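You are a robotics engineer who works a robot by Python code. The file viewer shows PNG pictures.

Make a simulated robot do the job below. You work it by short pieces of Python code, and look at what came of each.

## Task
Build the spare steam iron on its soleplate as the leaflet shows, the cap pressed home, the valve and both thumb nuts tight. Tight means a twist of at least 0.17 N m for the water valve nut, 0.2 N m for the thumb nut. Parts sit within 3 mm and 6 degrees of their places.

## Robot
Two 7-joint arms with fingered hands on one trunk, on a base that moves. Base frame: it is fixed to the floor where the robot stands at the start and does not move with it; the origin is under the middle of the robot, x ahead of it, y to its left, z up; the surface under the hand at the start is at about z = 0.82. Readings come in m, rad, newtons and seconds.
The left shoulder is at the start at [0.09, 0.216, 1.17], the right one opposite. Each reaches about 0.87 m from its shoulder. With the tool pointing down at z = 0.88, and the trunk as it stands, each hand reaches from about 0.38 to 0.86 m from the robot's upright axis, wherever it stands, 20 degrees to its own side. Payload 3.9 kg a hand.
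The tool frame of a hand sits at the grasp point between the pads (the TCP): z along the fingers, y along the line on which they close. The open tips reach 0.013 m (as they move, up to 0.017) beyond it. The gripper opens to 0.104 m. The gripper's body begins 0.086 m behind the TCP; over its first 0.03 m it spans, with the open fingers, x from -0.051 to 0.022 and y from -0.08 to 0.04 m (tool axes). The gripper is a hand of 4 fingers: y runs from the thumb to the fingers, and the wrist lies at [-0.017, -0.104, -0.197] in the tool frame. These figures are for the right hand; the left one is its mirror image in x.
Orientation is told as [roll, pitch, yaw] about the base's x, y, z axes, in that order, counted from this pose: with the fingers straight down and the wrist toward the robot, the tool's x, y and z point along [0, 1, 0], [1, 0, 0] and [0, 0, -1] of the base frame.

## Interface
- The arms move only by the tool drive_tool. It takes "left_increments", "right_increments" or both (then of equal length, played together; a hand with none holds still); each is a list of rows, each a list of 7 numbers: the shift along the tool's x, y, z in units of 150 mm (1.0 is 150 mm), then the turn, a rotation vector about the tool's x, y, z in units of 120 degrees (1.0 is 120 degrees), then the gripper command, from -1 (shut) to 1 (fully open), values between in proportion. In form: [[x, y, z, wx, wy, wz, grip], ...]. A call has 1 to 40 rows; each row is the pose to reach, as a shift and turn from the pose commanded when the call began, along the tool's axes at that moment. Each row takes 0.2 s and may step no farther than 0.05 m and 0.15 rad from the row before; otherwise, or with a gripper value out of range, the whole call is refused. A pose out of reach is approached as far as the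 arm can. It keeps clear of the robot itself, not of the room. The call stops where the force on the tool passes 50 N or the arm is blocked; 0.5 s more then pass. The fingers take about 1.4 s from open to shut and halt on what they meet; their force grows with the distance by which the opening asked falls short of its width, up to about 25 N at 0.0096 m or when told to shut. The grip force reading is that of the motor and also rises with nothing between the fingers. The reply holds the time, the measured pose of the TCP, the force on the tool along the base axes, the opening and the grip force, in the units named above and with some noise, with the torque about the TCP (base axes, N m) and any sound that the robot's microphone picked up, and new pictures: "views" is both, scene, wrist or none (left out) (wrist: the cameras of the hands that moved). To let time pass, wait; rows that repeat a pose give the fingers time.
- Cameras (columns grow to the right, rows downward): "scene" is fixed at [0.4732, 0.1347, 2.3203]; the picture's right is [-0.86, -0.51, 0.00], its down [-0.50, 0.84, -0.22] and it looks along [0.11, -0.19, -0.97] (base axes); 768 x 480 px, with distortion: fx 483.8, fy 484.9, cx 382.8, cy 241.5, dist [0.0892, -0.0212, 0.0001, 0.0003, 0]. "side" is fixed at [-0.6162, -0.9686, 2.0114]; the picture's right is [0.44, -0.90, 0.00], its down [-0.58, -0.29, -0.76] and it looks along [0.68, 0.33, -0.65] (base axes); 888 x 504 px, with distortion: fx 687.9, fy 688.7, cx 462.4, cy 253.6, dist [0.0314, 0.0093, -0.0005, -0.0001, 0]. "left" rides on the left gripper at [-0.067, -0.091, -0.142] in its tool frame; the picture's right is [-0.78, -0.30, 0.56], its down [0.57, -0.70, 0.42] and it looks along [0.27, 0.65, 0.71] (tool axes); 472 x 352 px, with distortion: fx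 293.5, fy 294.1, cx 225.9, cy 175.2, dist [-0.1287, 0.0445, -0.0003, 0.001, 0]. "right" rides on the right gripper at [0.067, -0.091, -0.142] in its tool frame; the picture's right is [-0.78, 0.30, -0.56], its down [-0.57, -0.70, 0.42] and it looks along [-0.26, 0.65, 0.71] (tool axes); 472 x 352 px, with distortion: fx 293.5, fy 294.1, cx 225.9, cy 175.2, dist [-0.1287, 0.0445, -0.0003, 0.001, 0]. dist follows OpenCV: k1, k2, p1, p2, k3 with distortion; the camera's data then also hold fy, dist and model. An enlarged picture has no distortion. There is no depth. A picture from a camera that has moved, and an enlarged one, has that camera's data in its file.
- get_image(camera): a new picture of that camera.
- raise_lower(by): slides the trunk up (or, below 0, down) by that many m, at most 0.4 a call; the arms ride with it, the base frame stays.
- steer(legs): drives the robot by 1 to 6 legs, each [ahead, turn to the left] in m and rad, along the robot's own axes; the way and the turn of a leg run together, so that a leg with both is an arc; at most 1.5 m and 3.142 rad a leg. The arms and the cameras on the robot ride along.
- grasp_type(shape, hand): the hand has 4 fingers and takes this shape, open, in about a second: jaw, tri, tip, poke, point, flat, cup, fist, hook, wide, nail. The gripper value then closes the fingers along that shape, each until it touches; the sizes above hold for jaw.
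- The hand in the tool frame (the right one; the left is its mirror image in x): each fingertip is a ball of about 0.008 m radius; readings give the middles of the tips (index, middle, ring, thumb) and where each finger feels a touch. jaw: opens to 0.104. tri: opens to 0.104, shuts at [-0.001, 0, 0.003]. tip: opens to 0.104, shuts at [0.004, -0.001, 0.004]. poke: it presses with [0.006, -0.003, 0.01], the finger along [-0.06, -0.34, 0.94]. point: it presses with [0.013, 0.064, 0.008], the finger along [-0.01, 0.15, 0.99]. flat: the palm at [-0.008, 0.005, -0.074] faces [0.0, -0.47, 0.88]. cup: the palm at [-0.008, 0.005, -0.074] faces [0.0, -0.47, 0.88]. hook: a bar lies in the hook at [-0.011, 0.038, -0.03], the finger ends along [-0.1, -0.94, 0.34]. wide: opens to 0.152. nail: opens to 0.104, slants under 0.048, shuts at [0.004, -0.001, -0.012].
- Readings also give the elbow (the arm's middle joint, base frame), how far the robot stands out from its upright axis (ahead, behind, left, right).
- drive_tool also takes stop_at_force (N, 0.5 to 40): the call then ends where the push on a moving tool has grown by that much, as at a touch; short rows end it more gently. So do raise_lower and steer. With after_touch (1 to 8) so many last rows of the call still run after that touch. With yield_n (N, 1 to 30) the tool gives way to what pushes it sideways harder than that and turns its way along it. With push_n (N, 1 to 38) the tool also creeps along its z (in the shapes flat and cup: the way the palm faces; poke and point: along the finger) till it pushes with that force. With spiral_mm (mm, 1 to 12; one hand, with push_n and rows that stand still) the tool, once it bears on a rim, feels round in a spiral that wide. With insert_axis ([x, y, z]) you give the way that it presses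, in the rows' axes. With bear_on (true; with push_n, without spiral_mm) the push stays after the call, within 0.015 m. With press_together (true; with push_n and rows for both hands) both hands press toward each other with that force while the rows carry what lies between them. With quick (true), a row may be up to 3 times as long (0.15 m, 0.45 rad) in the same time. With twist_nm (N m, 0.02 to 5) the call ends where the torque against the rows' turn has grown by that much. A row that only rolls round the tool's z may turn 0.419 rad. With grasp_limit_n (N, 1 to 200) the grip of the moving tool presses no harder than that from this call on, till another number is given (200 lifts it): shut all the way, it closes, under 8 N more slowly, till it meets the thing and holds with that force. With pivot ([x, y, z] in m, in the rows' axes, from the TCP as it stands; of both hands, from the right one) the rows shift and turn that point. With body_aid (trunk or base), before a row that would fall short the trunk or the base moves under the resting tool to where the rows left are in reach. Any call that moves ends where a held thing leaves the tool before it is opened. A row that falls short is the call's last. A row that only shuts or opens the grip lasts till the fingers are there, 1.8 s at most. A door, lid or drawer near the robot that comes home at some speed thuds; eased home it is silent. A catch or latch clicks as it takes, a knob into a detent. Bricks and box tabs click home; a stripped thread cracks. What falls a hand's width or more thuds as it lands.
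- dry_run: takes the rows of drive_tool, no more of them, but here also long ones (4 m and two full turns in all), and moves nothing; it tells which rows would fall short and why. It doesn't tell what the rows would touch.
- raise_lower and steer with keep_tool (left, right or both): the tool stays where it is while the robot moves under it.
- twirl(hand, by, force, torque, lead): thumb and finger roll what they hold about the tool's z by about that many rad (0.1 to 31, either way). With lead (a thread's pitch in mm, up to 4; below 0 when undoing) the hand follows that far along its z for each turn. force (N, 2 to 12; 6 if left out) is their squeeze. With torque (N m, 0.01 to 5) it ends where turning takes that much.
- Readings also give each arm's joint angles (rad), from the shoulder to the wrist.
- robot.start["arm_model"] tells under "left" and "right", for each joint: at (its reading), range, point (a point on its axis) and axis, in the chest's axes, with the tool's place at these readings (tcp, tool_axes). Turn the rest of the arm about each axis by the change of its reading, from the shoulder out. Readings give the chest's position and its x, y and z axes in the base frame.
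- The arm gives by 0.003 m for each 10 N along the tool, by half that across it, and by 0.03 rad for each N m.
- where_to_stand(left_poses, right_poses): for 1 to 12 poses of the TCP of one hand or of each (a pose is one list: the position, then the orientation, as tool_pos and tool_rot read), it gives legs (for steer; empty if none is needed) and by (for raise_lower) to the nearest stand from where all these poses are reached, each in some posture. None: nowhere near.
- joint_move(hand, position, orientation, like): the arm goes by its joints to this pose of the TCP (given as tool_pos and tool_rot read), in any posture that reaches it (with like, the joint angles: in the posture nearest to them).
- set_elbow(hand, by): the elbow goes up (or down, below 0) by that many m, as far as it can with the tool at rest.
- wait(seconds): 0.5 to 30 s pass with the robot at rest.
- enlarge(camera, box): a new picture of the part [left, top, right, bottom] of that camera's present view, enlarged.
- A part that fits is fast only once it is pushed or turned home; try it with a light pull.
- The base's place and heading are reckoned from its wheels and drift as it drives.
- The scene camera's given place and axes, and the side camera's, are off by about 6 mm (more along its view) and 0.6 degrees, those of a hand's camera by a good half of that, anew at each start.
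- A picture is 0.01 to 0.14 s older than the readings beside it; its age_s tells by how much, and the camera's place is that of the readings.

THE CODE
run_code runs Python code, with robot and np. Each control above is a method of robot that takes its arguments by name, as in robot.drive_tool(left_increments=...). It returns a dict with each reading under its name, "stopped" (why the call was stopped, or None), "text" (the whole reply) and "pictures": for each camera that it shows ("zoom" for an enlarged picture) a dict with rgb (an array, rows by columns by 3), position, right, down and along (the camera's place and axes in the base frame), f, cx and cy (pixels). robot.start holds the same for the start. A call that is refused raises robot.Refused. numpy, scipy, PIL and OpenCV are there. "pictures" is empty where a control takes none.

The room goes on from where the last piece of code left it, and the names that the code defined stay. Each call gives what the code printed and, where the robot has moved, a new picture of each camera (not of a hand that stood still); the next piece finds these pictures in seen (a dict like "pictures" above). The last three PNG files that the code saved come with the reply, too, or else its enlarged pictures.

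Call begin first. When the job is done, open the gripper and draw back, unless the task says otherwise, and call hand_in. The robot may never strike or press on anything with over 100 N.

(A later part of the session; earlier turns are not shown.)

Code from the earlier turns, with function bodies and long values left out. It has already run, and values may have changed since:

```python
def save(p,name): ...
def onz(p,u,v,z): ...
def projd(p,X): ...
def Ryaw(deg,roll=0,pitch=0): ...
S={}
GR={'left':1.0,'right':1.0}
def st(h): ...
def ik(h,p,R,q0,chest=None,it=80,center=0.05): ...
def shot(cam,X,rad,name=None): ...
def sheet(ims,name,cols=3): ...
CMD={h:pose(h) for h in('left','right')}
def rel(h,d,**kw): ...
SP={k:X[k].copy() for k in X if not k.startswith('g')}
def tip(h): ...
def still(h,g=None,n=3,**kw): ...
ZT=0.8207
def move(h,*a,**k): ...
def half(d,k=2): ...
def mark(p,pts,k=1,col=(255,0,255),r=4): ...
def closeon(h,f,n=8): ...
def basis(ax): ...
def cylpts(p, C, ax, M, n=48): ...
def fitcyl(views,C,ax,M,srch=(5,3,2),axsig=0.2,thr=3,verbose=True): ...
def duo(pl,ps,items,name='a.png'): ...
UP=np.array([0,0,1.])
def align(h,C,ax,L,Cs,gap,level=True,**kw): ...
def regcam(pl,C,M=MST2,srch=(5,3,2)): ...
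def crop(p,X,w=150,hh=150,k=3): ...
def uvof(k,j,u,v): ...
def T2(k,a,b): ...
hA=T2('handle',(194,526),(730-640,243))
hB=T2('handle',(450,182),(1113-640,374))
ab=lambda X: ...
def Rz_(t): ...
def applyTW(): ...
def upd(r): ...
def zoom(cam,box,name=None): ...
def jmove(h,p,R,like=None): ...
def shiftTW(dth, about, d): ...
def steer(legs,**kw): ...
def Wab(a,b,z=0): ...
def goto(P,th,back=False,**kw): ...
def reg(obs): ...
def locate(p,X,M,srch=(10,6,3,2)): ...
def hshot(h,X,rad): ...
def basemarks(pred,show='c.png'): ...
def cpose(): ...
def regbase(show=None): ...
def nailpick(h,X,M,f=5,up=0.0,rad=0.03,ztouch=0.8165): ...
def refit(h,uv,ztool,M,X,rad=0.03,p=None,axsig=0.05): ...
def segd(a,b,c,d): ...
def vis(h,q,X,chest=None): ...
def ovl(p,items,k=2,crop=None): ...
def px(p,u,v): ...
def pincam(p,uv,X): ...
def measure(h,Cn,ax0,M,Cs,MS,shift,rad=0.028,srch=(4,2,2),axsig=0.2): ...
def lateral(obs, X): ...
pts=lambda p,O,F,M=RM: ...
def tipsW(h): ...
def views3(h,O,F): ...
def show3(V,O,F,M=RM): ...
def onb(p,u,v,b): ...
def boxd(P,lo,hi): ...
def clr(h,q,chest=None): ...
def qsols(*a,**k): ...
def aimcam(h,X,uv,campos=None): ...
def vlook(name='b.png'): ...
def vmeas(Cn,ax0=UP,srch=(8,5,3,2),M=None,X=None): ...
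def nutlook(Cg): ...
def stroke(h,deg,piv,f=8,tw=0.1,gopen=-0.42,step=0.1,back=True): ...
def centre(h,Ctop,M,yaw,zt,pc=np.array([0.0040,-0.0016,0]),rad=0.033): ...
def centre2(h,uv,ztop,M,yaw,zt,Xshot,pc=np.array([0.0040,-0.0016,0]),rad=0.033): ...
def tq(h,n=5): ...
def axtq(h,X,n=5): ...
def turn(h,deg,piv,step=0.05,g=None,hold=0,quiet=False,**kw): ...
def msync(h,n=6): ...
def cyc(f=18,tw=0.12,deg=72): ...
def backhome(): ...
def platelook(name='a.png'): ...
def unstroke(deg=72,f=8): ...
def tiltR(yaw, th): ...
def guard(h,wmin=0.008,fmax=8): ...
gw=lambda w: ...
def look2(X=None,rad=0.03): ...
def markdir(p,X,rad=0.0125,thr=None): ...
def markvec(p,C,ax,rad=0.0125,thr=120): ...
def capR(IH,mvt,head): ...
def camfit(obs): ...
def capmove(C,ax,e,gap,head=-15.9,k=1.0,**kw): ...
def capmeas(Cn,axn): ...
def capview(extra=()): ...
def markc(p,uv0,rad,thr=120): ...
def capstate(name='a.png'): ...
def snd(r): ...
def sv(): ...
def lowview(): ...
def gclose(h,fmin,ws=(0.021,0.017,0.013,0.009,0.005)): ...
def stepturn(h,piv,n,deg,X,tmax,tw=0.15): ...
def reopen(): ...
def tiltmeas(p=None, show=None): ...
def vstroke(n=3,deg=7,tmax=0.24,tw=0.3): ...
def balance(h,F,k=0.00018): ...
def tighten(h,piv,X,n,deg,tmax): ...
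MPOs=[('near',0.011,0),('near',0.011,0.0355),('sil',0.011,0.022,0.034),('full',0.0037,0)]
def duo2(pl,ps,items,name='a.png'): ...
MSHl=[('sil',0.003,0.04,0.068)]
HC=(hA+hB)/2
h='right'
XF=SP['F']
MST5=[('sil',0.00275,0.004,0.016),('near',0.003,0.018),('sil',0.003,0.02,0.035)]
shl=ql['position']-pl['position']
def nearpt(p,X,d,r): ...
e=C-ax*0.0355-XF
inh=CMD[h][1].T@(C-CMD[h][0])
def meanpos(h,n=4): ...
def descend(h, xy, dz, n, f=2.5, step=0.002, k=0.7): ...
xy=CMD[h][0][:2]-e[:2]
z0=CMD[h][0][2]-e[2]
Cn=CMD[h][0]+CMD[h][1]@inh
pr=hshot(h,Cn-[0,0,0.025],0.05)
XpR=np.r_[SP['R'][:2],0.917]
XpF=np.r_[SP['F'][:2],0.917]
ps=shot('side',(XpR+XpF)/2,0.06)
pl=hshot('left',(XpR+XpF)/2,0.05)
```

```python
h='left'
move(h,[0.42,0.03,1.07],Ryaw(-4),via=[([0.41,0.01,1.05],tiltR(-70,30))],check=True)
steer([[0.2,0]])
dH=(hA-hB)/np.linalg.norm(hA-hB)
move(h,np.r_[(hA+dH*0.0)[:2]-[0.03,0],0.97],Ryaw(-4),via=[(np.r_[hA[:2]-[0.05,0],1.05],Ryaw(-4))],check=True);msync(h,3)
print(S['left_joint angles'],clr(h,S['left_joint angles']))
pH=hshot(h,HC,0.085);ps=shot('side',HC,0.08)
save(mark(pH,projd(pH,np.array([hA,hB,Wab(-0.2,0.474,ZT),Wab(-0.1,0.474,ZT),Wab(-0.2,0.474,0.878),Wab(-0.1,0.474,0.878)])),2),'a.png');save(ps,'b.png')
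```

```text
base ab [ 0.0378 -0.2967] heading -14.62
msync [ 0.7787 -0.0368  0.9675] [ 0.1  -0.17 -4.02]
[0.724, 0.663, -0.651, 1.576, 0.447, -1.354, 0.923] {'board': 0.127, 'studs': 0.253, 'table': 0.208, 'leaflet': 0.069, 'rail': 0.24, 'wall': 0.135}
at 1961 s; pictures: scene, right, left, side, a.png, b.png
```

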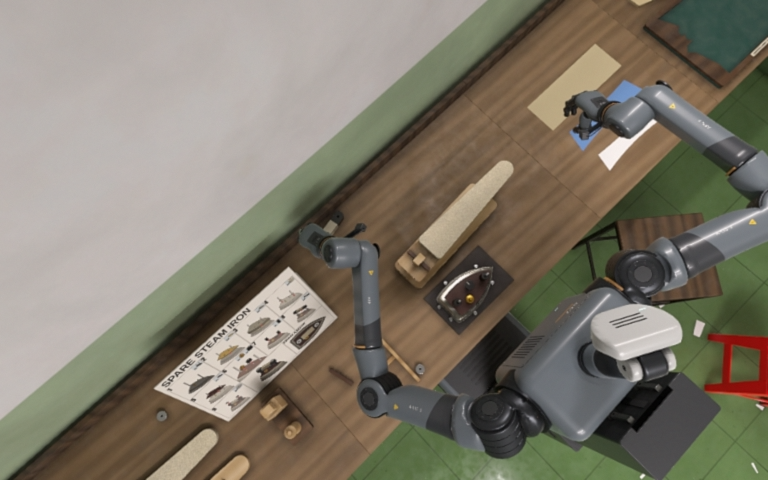

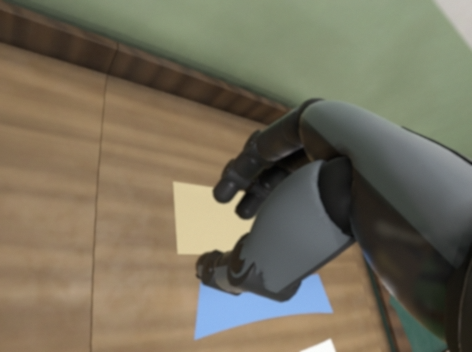

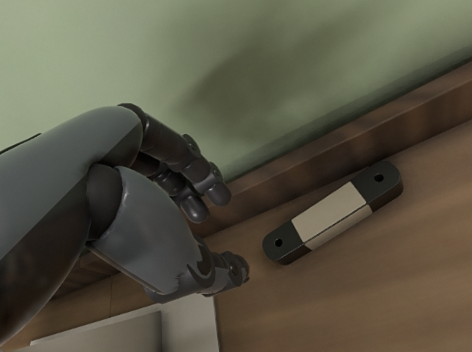

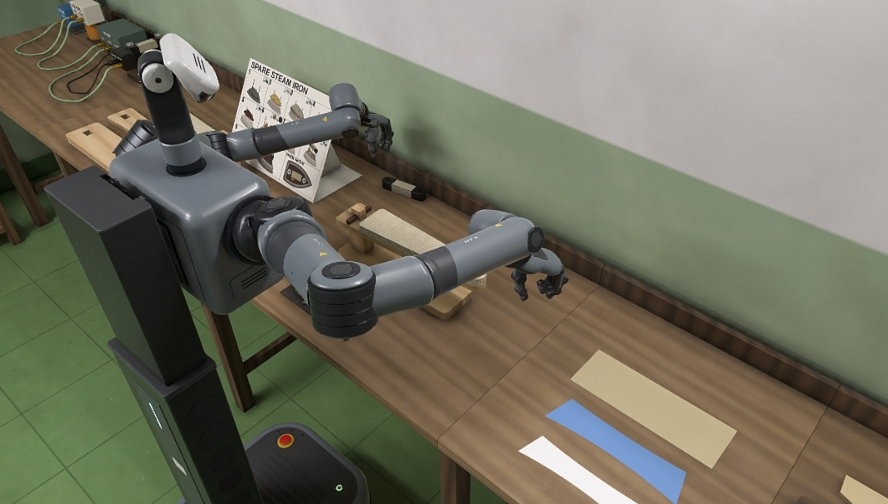

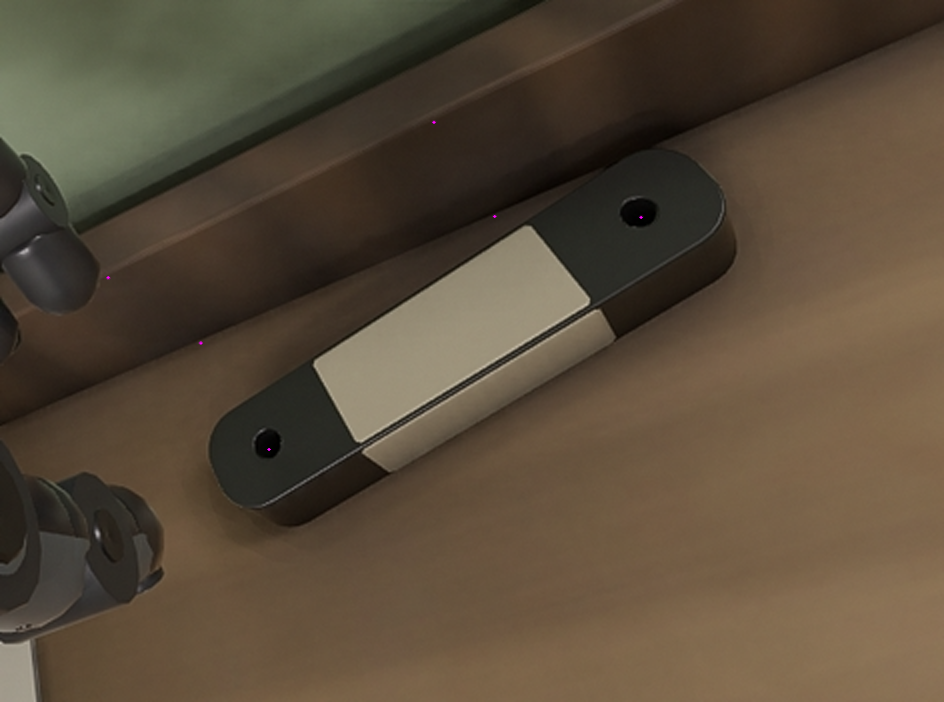

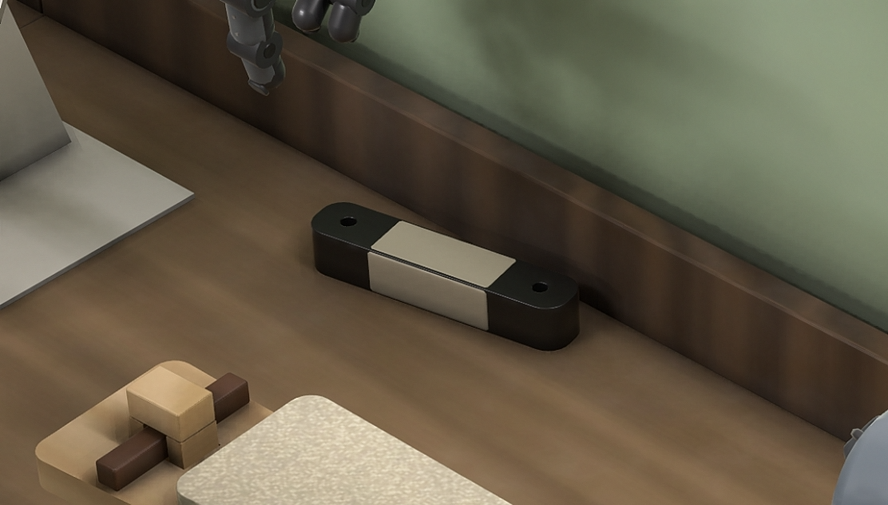

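```python
hA2=onz(pH,*half({'a':(267,443)})['a'],0.8457);hB2=onz(pH,*half({'a':(639,212)})['a'],0.8457);print(hA2,hB2,np.linalg.norm(hA2-hB2))
dH=(hA2-hB2)/np.linalg.norm(hA2-hB2);yawH=np.degrees(np.arctan2(dH[1],dH[0]))-90;print(yawH)
upd(robot.grasp_type(shape='tip',hand=h));GR[h]=1
still(h,g=gw(0.037),n=5);tip(h);st(h)
Rg=tiltR(yawH,8);Gp=hA2-dH*0.004;Gp[2]=0.8355
Pg=Gp-Rg@np.array([-0.004,0.001,0.003])
move(h,Pg+[0,0,0.06],Rg,step=0.02,check=True);msync(h,2);print(clr(h,S['left_joint angles']))
move(h,Pg+[0,0,0.028],Rg,step=0.008,stop_at_force=3);msync(h,2)
p=hshot(h,Gp,0.06);ps=shot('side',Gp+[0,0,0.02],0.05)
sheet([mark(p,projd(p,np.array([hA2,hB2])),2),ps['rgb']],'a.png',2)
```

```text
[ 0.8095 -0.0368  0.8457] [ 0.8011 -0.1487  0.8457] 0.11227860793329147
-4.2813960143752325
 tips [[-0.0098, 0.0256, 0.0037], [0.0103, -0.0033, -0.0461], [0.0303, -0.0069, -0.0541], [0.0001, -0.0272, 0.0025]] touch None
left pos [ 0.7786 -0.0368  0.9677] rpy [ 0.06 -0.17 -4.02] F [0.9, 0.5, -0.3] T [0.01, 0.01, 0.01] w 0.0376 gf 0.0 stop None
msync [ 0.8061 -0.0375  0.9009] [-0.11 -7.91 -4.02]
{'board': 0.059, 'studs': 0.223, 'table': 0.173, 'leaflet': 0.064, 'rail': 0.173, 'wall': 0.127}
msync [ 0.8097 -0.0371  0.866 ] [-0.2  -7.82 -4.5 ]
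at 1969 s; pictures: scene, left, side, a.png
```

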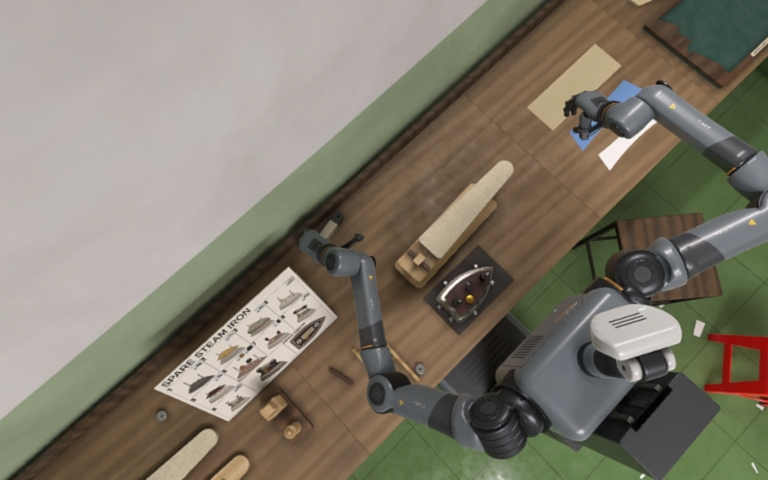

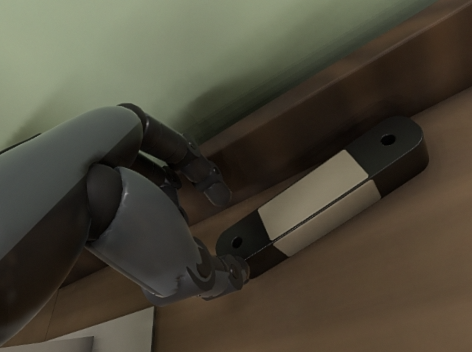

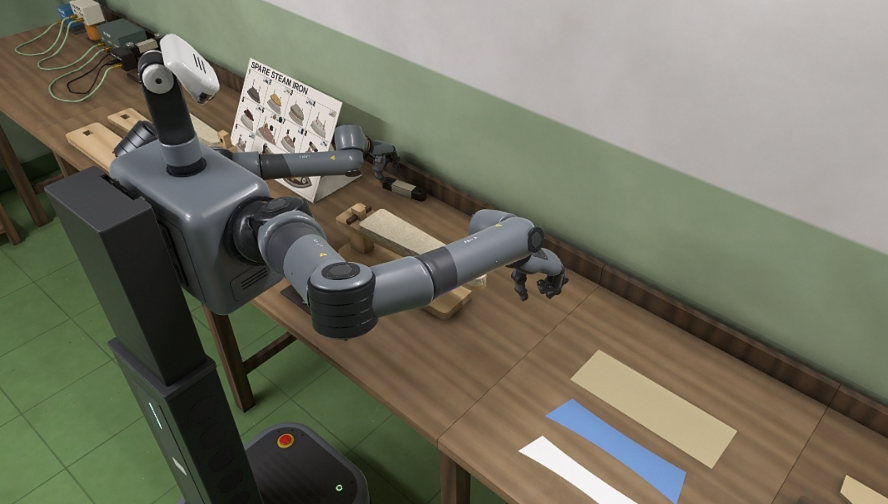

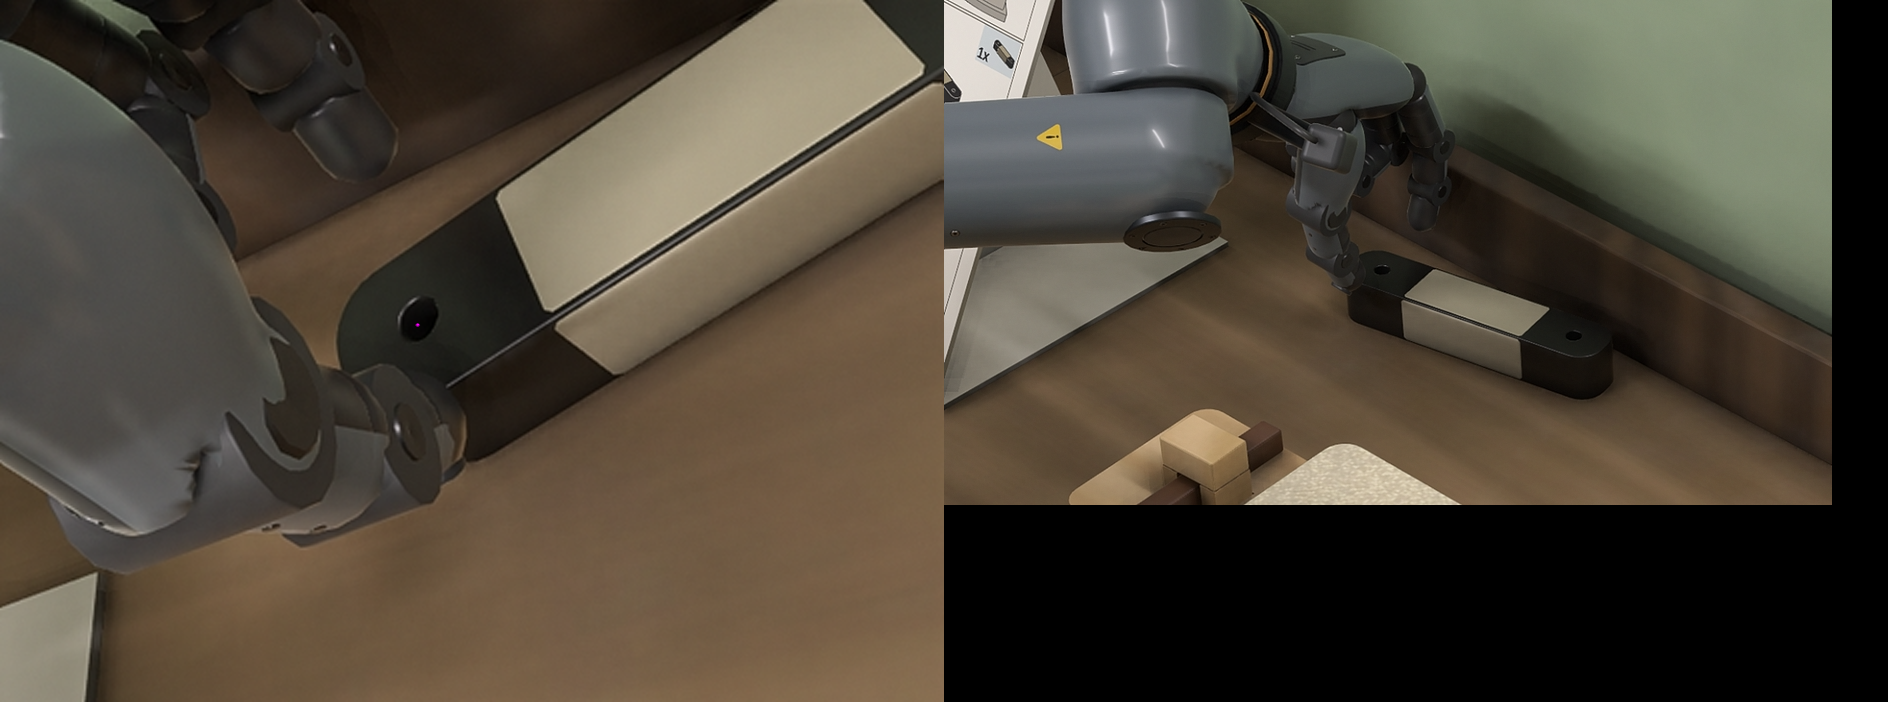

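```python
r=move(h,Pg+[0,0,0.0015],Rg,step=0.003,stop_at_force=2.5);st(h);print(clr(h,S['left_joint angles']))
assert not r['stopped']
closeon(h,6)
p=hshot(h,Gp,0.06);ps=shot('side',Gp+[0,0,0.02],0.05)
sheet([mark(p,projd(p,np.array([hA2,hB2])),2),ps['rgb']],'a.png',2)
D=Wab(0,0,0)-Wab(0.02,0.055,0);print(D)
q,e,m=ik(h,CMD[h][0]+D,Rg,S['left_joint angles']);print(clr(h,q))
q,e,m=ik(h,(hA2+hB2)/2+D-[0,0,0.01],Ryaw(yawH),S['left_joint angles']);print(clr(h,q))
```

```text
left pos [ 0.8081 -0.0366  0.8412] rpy [ 0.17 -8.19 -4.59] F [-0.3, 0.7, 0.2] T [0.0, 0.0, 0.03] w 0.0376 gf 0.0 stop None
{'board': 0.039, 'studs': 0.209, 'table': 0.112, 'leaflet': 0.063, 'rail': 0.133, 'wall': 0.127}
left pos [ 0.8085 -0.0365  0.8408] rpy [ 0.06 -8.08 -4.42] F [0.2, 0.8, -0.2] T [0.01, 0.01, 0.07] w 0.0286 gf 5.5 stop None
 tips [[-0.0084, 0.0216, 0.0031], [0.0115, -0.0025, -0.0563], [0.0294, -0.0048, -0.0643], [0.0013, -0.021, 0.0031]] touch [[-0.0078, 0.0153, 0.0033], None, None, [0.0003, -0.0149, 0.003]]
[-0.0476  0.034   0.    ]
{'board': 0.049, 'studs': 0.194, 'table': 0.112, 'leaflet': 0.044, 'rail': 0.179, 'wall': 0.181}
{'board': 0.007, 'studs': 0.187, 'table': 0.121, 'leaflet': 0.094, 'rail': 0.154, 'wall': 0.148}
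at 1974 s; pictures: scene, left, side, a.png
```

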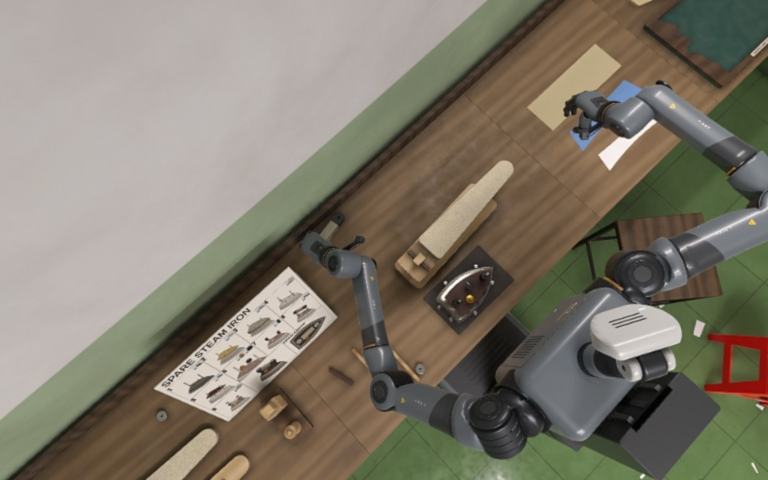

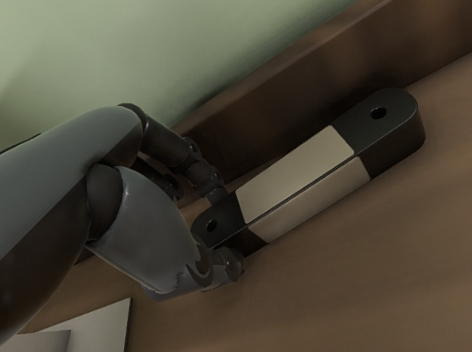

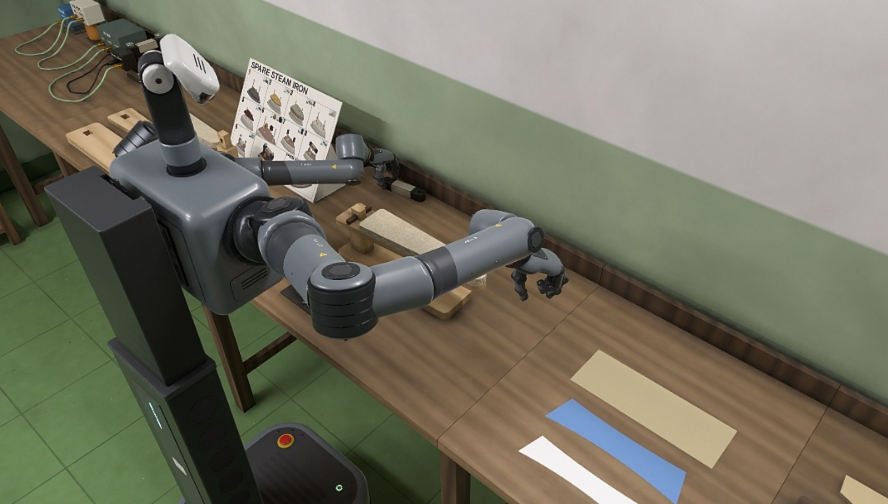

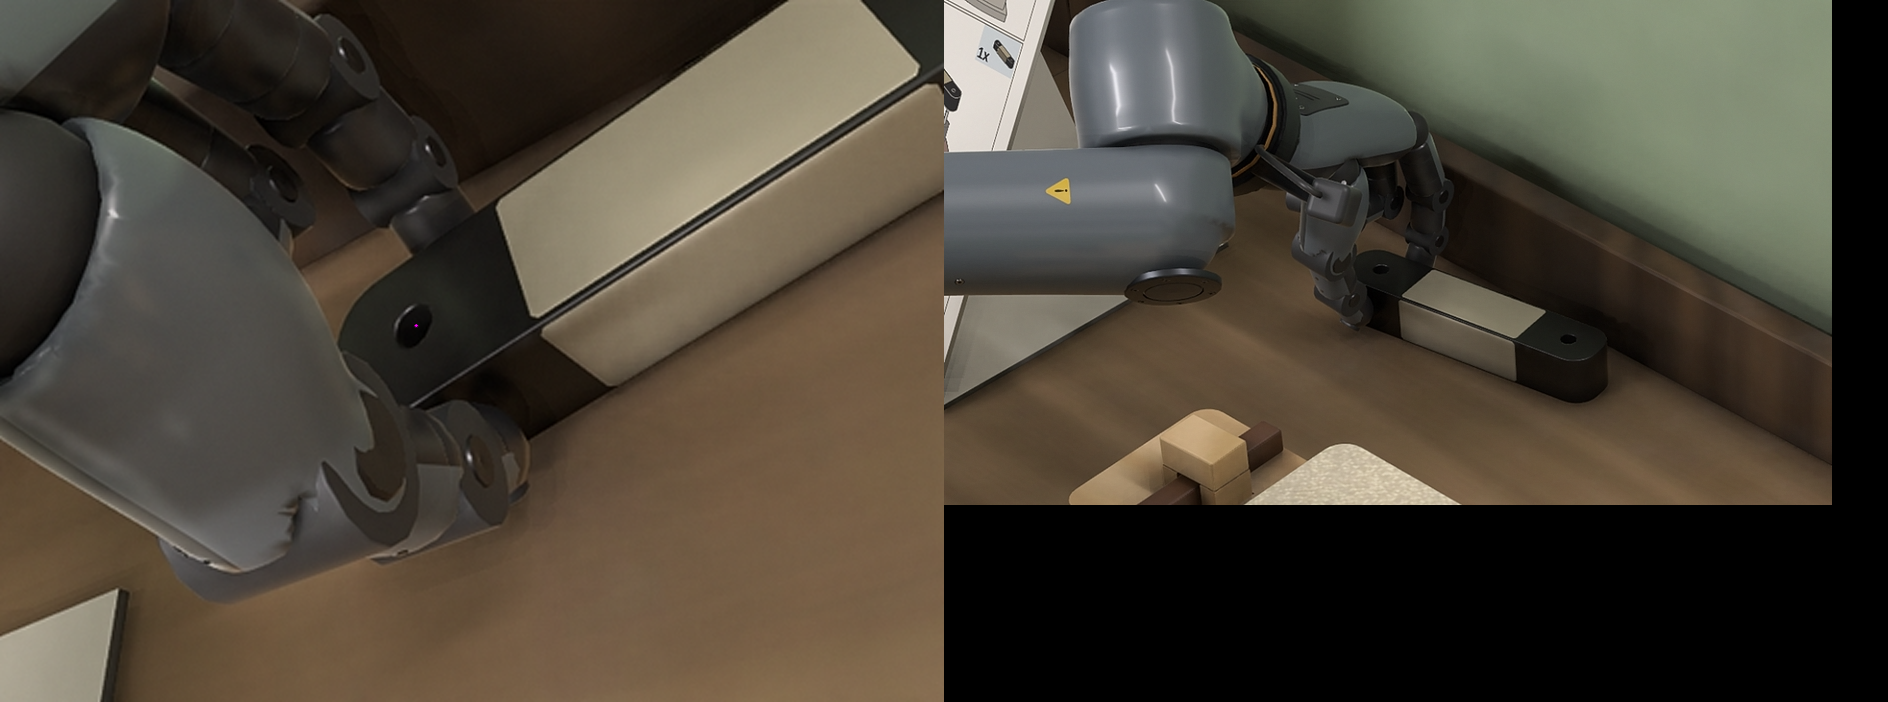

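```python
print(ab(CMD[h][0]),ab((hA2+hB2)/2))
for da,db,dy in[(-0.02,-0.04,-5),(-0.03,-0.04,-8),(-0.03,-0.035,-12),(-0.04,-0.035,-8),(-0.02,-0.035,-12)]:
    D=Wab(da,db,0)-Wab(0,0,0);Q=Rz_(np.radians(dy));p0=CMD[h][0]
    q,e,m=ik(h,p0+D,Q@Rg,S['left_joint angles']);c1=clr(h,q)
    Cc=p0+D+Q@((hA2+hB2)/2-p0)
    q,e,m=ik(h,Cc-[0,0,0.01],Ryaw(yawH+dy),S['left_joint angles']);c2=clr(h,q)
    print(da,db,dy,ab(Cc).round(3),c1['board'],c1['leaflet'],c2['board'],c2['leaflet'])
```

```text
[-0.1769  0.4217] [-0.1222  0.4341]
-0.02 -0.04 -5 [-0.141  0.389] 0.059 0.033 0.017 0.086
-0.03 -0.04 -8 [-0.151  0.386] 0.073 0.016 0.029 0.071
-0.03 -0.035 -12 [-0.151  0.387] 0.08 0.007 0.035 0.063
-0.04 -0.035 -8 [-0.161  0.391] 0.084 0.006 0.039 0.061
-0.02 -0.035 -12 [-0.141  0.387] 0.071 0.017 0.027 0.074
at 1974 s; pictures: none, as the robot has not moved
```

```python
closeon(h,9,n=3)
da,db,dy=-0.022,-0.038,-5
D=Wab(da,db,0)-Wab(0,0,0);Q=Rz_(np.radians(dy));p0=CMD[h][0].copy()
r=move(h,p0+D+[0,0,0.001],Q@Rg,step=0.004,stop_at_force=6);st(h);tip(h);print(clr(h,S['left_joint angles']))
still(h,g=gw(0.040),n=5);st(h)
rel(h,[0,0,0.05],step=0.01,stop_at_force=4)
Cc=p0+D+Q@((hA2+hB2)/2-p0)
move(h,np.r_[Cc[:2]-[0.01,0],0.96],Ryaw(yawH+dy),step=0.02,check=True);msync(h,2)
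upd(robot.grasp_type(shape='jaw',hand=h));GR[h]=1;still(h,g=gw(0.046),n=4);tip(h)
pH=hshot(h,Cc,0.085)
save(mark(pH,projd(pH,np.array([p0+D+Q@(x-p0) for x in(hA2,hB2)])),2),'a.png')
```

```text
left pos [ 0.8085 -0.0366  0.841 ] rpy [ 0.17 -8.08 -4.42] F [0.2, 0.4, 0.4] T [0.02, 0.05, -0.01] w 0.027 gf 9.5 stop None
 tips [[-0.0091, 0.0193, 0.0035], [0.0115, -0.0025, -0.0563], [0.0307, -0.0044, -0.0637], [0.0, -0.0213, 0.0028]] touch [[-0.0076, 0.0152, 0.0035], None, None, [-0.0003, -0.0155, 0.004]]
left pos [ 0.7768 -0.0047  0.8414] rpy [ 0.34 -8.31 -9.06] F [1.3, -0.4, -1.2] T [0.01, 0.0, -0.01] w 0.0271 gf 8.9 stop None
 tips [[-0.0091, 0.0193, 0.0035], [0.0115, -0.0025, -0.0563], [0.0307, -0.0044, -0.0637], [0.0, -0.0213, 0.0028]] touch [[-0.0081, 0.0146, 0.0032], None, None, [-0.0015, -0.0147, 0.0039]]
{'board': 0.064, 'studs': 0.214, 'table': 0.114, 'leaflet': 0.032, 'rail': 0.165, 'wall': 0.165}
left pos [ 0.7767 -0.0045  0.8415] rpy [ 0.52 -8.25 -9.06] F [-0.6, 0.8, 0.6] T [0.05, 0.0, -0.01] w 0.0389 gf 0.1 stop None
msync [ 0.7586 -0.062   0.96  ] [ 0.11 -0.4  -9.  ]
 tips [[-0.0101, 0.0307, 0.0041], [0.011, 0.0308, 0.0045], [0.0326, 0.0308, 0.001], [-0.0006, -0.0318, 0.003]] touch None
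at 1988 s; pictures: scene, left, side, a.png
```

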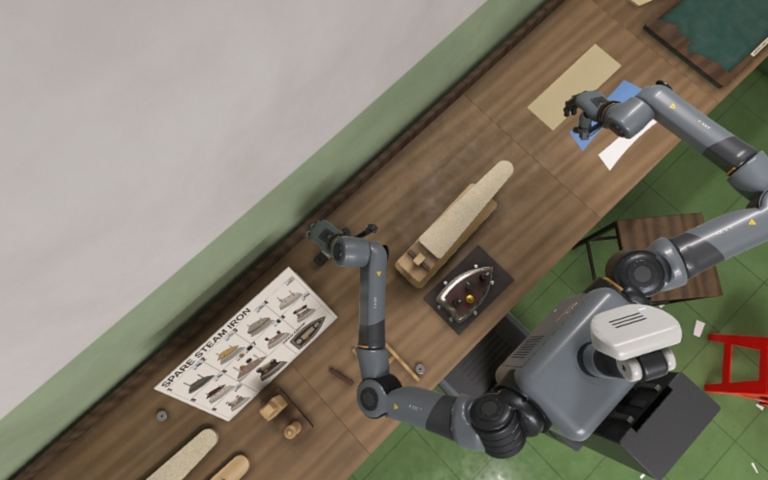

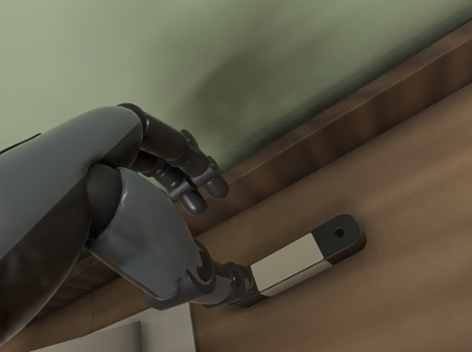

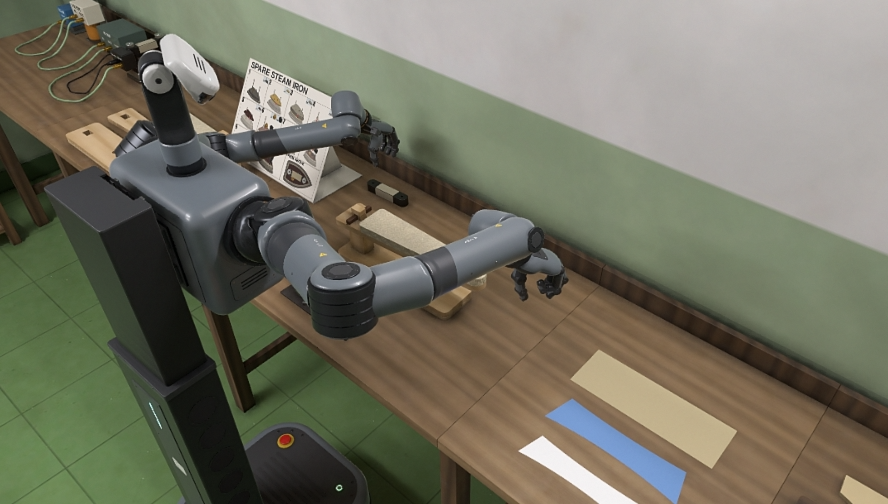

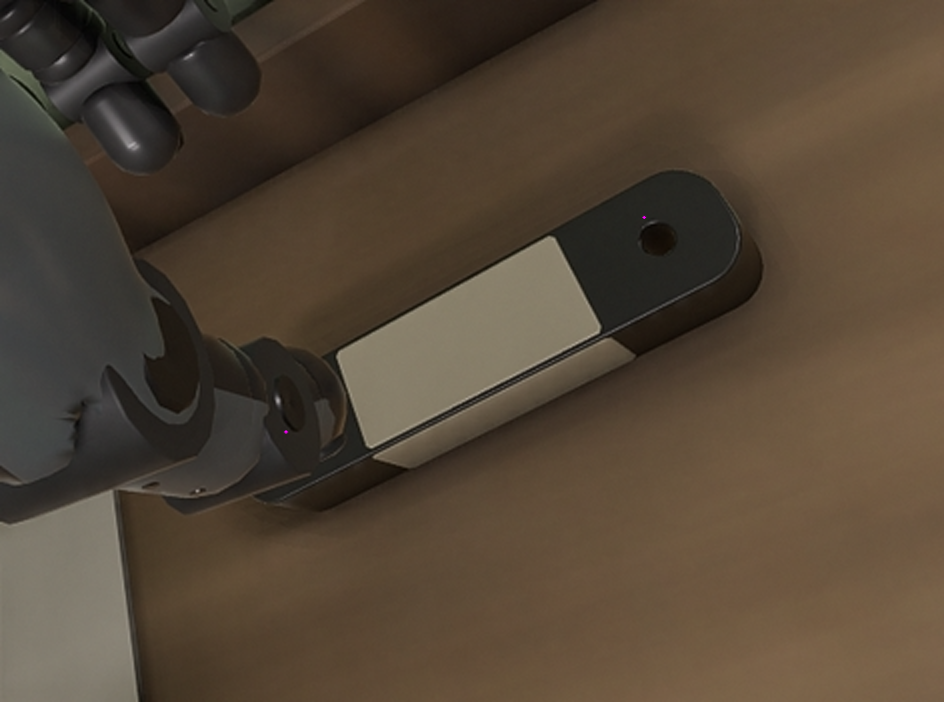

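```python
cs=np.array([onz(pH,(u+.5)/2-.5,(v+.5)/2-.5,0.8457) for u,v in[(335,353),(556,235),(603,331),(368,451),(658,238)]])
Cc=cs[:4].mean(0);d=(cs[0]+cs[3]-cs[1]-cs[2]);d/=np.linalg.norm(d);yawH=np.degrees(np.arctan2(d[1],d[0]))-90
print(Cc,ab(Cc),yawH,np.linalg.norm(cs[0]-cs[1]),np.linalg.norm(cs[0]-cs[3]),np.linalg.norm(cs[4]-Cc),np.degrees(np.arctan2(*(Cc-cs[4])[1::-1]))-90)
Rg=Ryaw(yawH);Pg=np.r_[Cc[:2],0.8375]-Rg@np.array([0.002,0,0])
move(h,Pg+[0,0,0.06],Rg,g=gw(0.042),step=0.02,check=True);msync(h,2);print(clr(h,S['left_joint angles']))
q,e,m=ik(h,Pg,Rg,S['left_joint angles']);print(clr(h,q))
move(h,Pg+[0,0,0.025],Rg,step=0.008,stop_at_force=3);msync(h,2);print(clr(h,S['left_joint angles']))
p=hshot(h,Cc,0.08);ps=shot('side',Cc+[0,0,0.02],0.12)
sheet([mark(p,projd(p,cs),2),ps['rgb']],'a.png',2)
```

```text
[ 0.7661 -0.0601  0.8457] [-0.1431  0.3875] -12.323807359702286 0.06934686166648413 0.027585258569825053 0.05641643850056386 -11.883747658871172
msync [ 0.7662 -0.0601  0.8979] [  0.11   0.52 -12.5 ]
{'board': 0.065, 'studs': 0.223, 'table': 0.185, 'leaflet': 0.077, 'rail': 0.186, 'wall': 0.136}
{'board': 0.022, 'studs': 0.202, 'table': 0.123, 'leaflet': 0.081, 'rail': 0.147, 'wall': 0.139}
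msync [ 0.7659 -0.0634  0.8629] [  0.17   0.   -12.55]
{'board': 0.035, 'studs': 0.208, 'table': 0.148, 'leaflet': 0.081, 'rail': 0.162, 'wall': 0.137}
at 1992 s; pictures: scene, left, side, a.png
```

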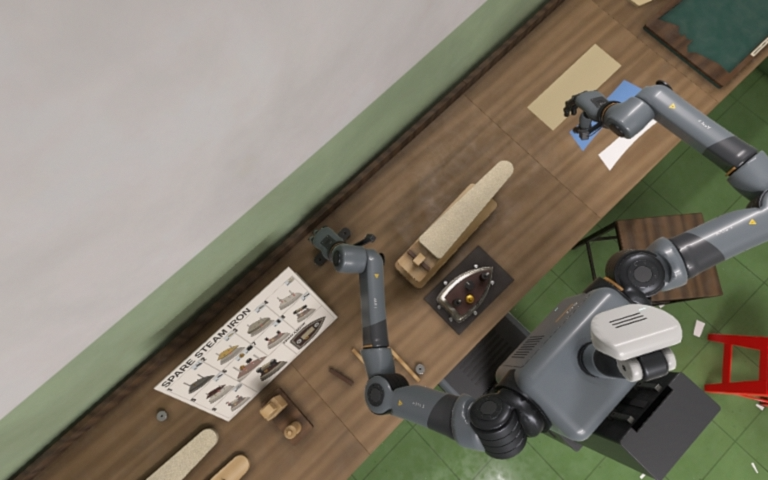

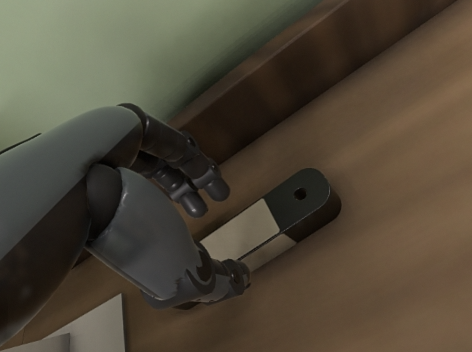

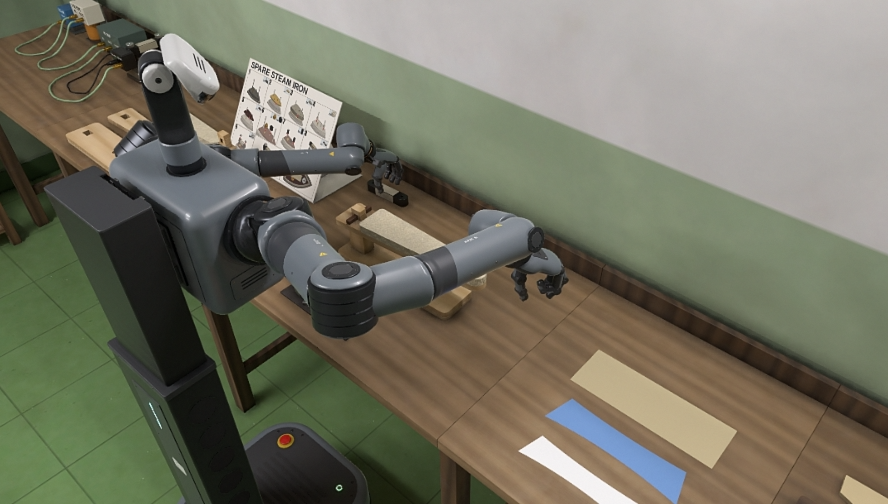

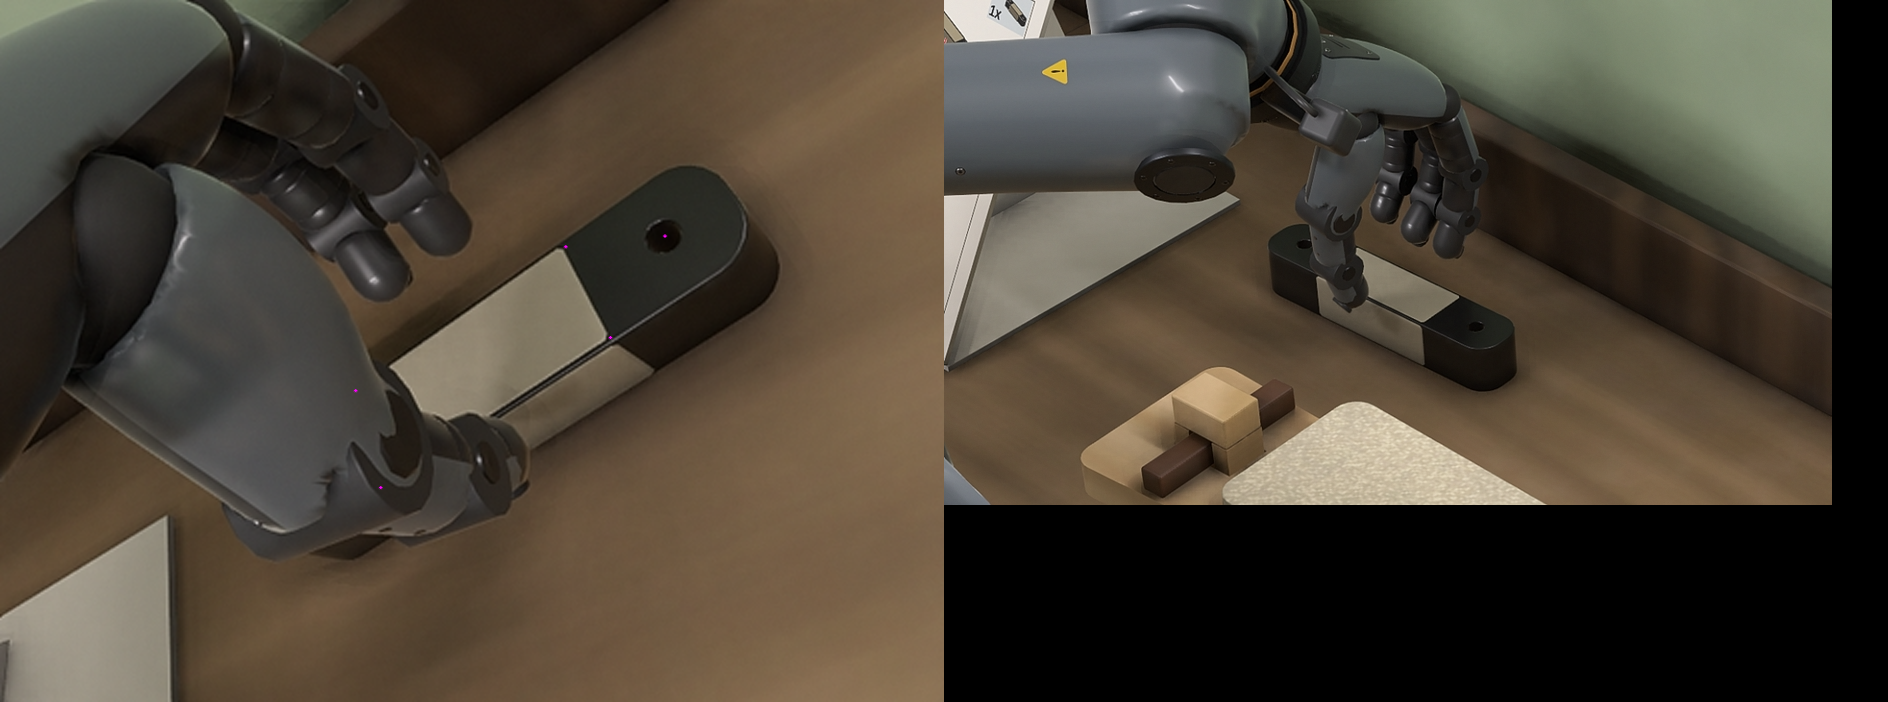

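```python
Pg=np.r_[Cc[:2],0.8365]-Rg@np.array([0.001,0,0])
r=move(h,Pg,Rg,step=0.004,stop_at_force=3);st(h);print(clr(h,S['left_joint angles']))
assert not r['stopped']
closeon(h,6);closeon(h,18,n=3);msync(h,2)
F0=np.array(upd(robot.wait(seconds=1))['left_ft_force']);p1=hshot(h,Cc,0.08)
rel(h,[0,0,0.03],step=0.006);F1=np.array(upd(robot.wait(seconds=1))['left_ft_force']);print(F0,F1);st(h);tip(h)
p=hshot(h,Cc+[0,0,0.03],0.08);ps=shot('side',Cc+[0,0,0.03],0.08)
sheet([mark(p,projd(p,cs+[0,0,0.03]),2),mark(ps,projd(ps,cs+[0,0,0.03]),1)],'a.png',2)
```

```text
left pos [ 0.7648 -0.0598  0.8356] rpy [ -0.23  -0.52 -12.04] F [-0.6, -0.1, 0.5] T [0.0, 0.01, -0.02] w 0.0424 gf 0.0 stop None
{'board': 0.022, 'studs': 0.2, 'table': 0.121, 'leaflet': 0.078, 'rail': 0.147, 'wall': 0.14}
left pos [ 0.7649 -0.0599  0.8356] rpy [ -0.23  -0.46 -12.04] F [-0.4, 0.3, 1.3] T [0.01, 0.01, -0.01] w 0.0244 gf 6.4 stop None
 tips [[-0.0079, 0.0175, 0.004], [0.0112, 0.0183, 0.0037], [0.0307, 0.0197, 0.0004], [0.0003, -0.0242, 0.0028]] touch [[-0.008, 0.0124, 0.0045], [0.0102, 0.0127, 0.0034], None, [-0.0009, -0.0173, 0.0027]]
left pos [ 0.765  -0.06    0.8355] rpy [ -0.23  -0.46 -12.04] F [0.4, -0.5, -0.5] T [0.0, 0.03, -0.02] w 0.0228 gf 17.5 stop None
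 tips [[-0.0078, 0.017, 0.004], [0.0111, 0.0177, 0.0036], [0.0314, 0.0186, 0.0003], [-0.0004, -0.0234, 0.003]] touch [[-0.0083, 0.0124, 0.0039], [0.0116, 0.0115, 0.0023], [0.031, 0.0116, -0.0001], [0.0001, -0.0179, 0.0034]]
msync [ 0.765  -0.06    0.8355] [ -0.23  -0.46 -12.04]
[0.1 0.3 1.2] [-0.3  0.4 -1.8]
left pos [ 0.7672 -0.0612  0.8644] rpy [ -0.23  -0.52 -12.04] F [-0.3, 0.4, -1.8] T [-0.03, 0.01, -0.02] w 0.0219 gf 18.1 stop None
 tips [[-0.0078, 0.017, 0.004], [0.0112, 0.0174, 0.0042], [0.0315, 0.0163, -0.0002], [-0.0016, -0.0228, 0.0031]] touch [[-0.0088, 0.0128, 0.0035], [0.0117, 0.0125, 0.004], [0.0313, 0.0114, -0.0002], [0.0003, -0.0175, 0.0031]]
at 2002 s; pictures: scene, left, side, a.png
```

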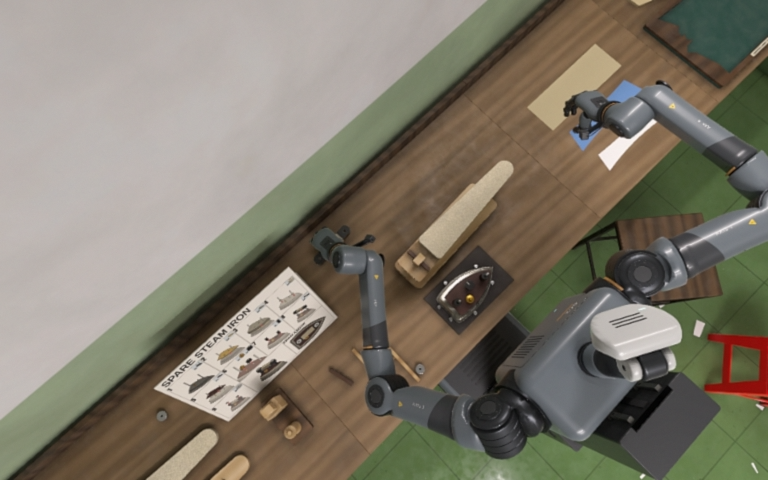

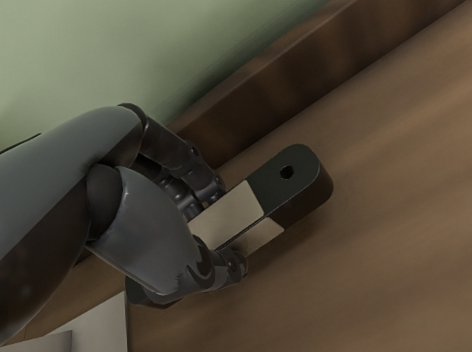

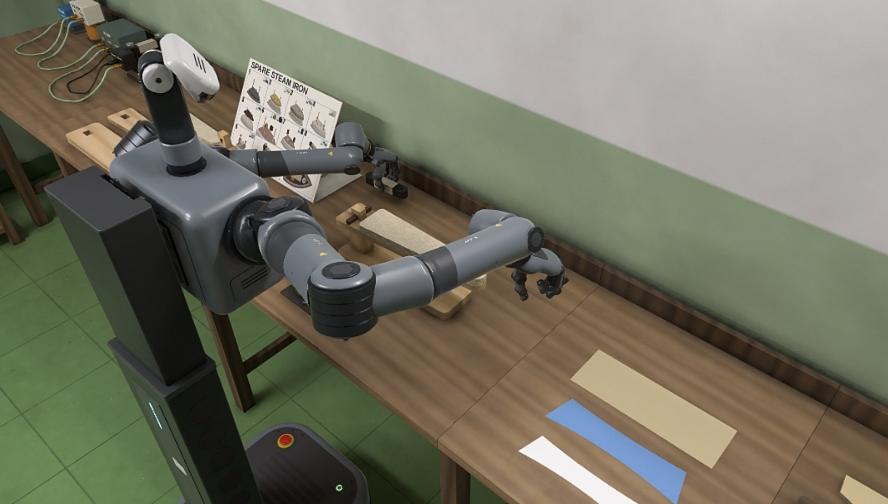

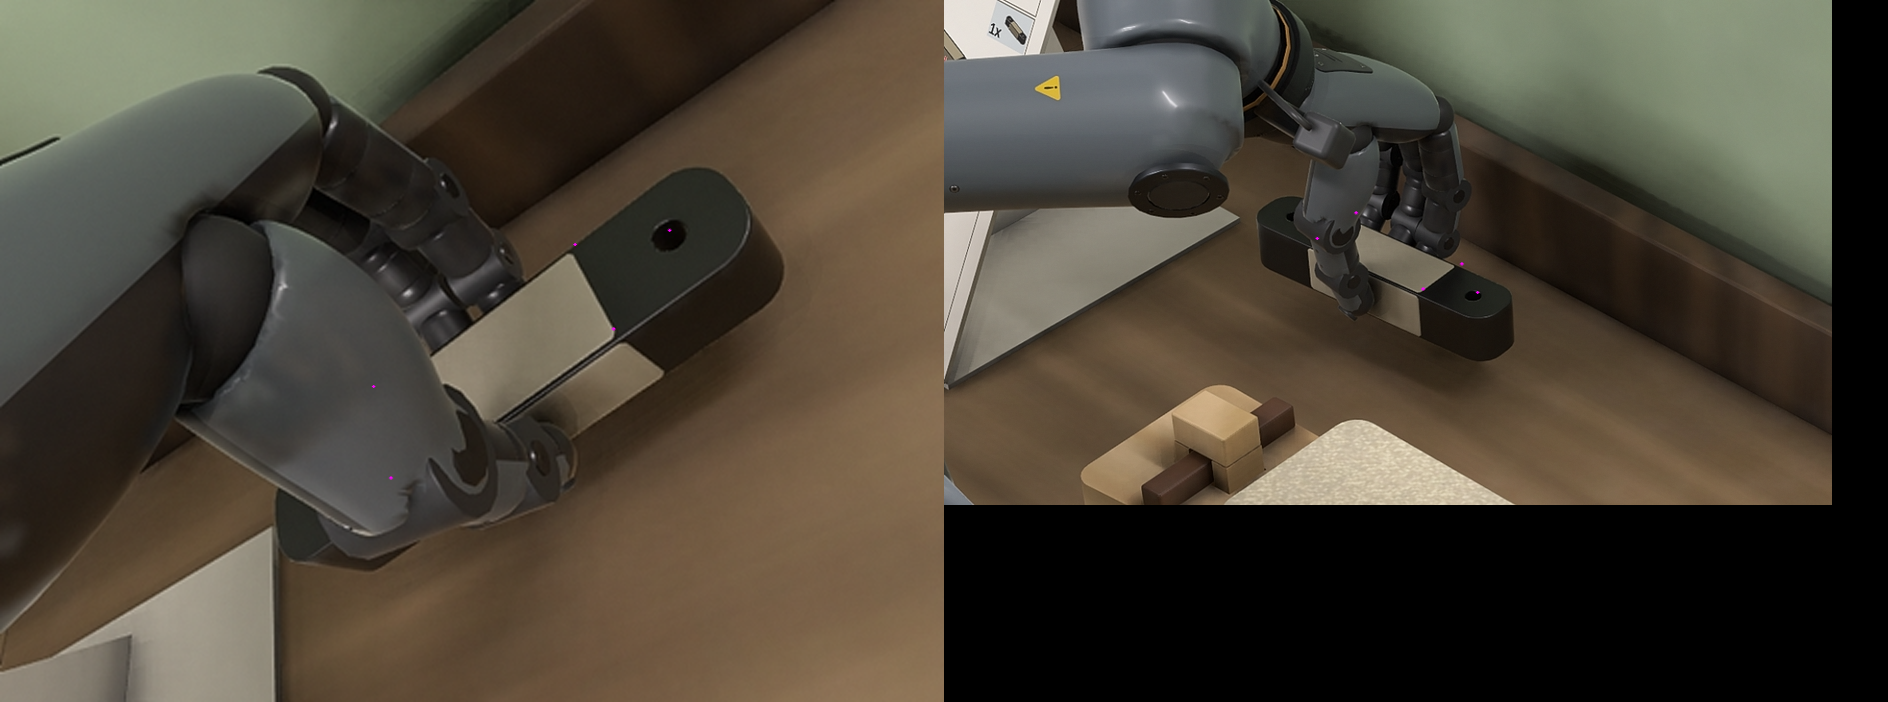

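```python
msync(h,2);pin=hshot(h,Cc+[0,0,0.03],0.08);Pin=CMD[h]
rel(h,[-0.02,0,0.19],step=0.02);st(h)
move(h,[0.60,-0.06,1.06],Ryaw(-15.9),step=0.02,check=True);tip(h);st(h)
steer([[-0.2,0]]);tip(h);st(h)
regbase(None)
```

```text
msync [ 0.7672 -0.0612  0.8644] [ -0.23  -0.52 -12.04]
left pos [ 0.7477 -0.0597  1.0561] rpy [ -0.23  -0.52 -12.04] F [1.4, 0.1, -0.6] T [0.01, -0.02, 0.02] w 0.021 gf 18.0 stop None
 tips [[-0.008, 0.017, 0.0046], [0.0112, 0.0174, 0.0042], [0.0312, 0.0177, 0.0001], [0.0003, -0.0241, 0.0028]] touch [[-0.0082, 0.0116, 0.0044], [0.0108, 0.0121, 0.0031], [0.0315, 0.0122, -0.0006], [0.0, -0.0183, 0.0026]]
left pos [ 0.6007 -0.0593  1.0617] rpy [  0.17   0.34 -15.82] F [-0.2, -0.2, -1.0] T [0.01, 0.01, 0.01] w 0.021 gf 18.2 stop None
base ab [ 0.0444 -0.4956] heading -14.62
 tips [[-0.008, 0.017, 0.0046], [0.0112, 0.0174, 0.0042], [0.0312, 0.0177, 0.0001], [0.0003, -0.0241, 0.0028]] touch [[-0.0074, 0.0123, 0.0047], [0.0113, 0.0118, 0.0034], [0.0315, 0.0112, -0.0002], [-0.0006, -0.0183, 0.0037]]
left pos [ 0.4077 -0.0063  1.061 ] rpy [  0.17   0.34 -15.82] F [-0.3, 0.2, -0.3] T [-0.05, 0.02, -0.01] w 0.021 gf 18.3 stop None
dth deg nan d mm [nan nan nan] res [nan nan]
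NOT applied
at 2009 s; pictures: scene, right, left, side, 2420_zoom.png, 2425_zoom.png
```

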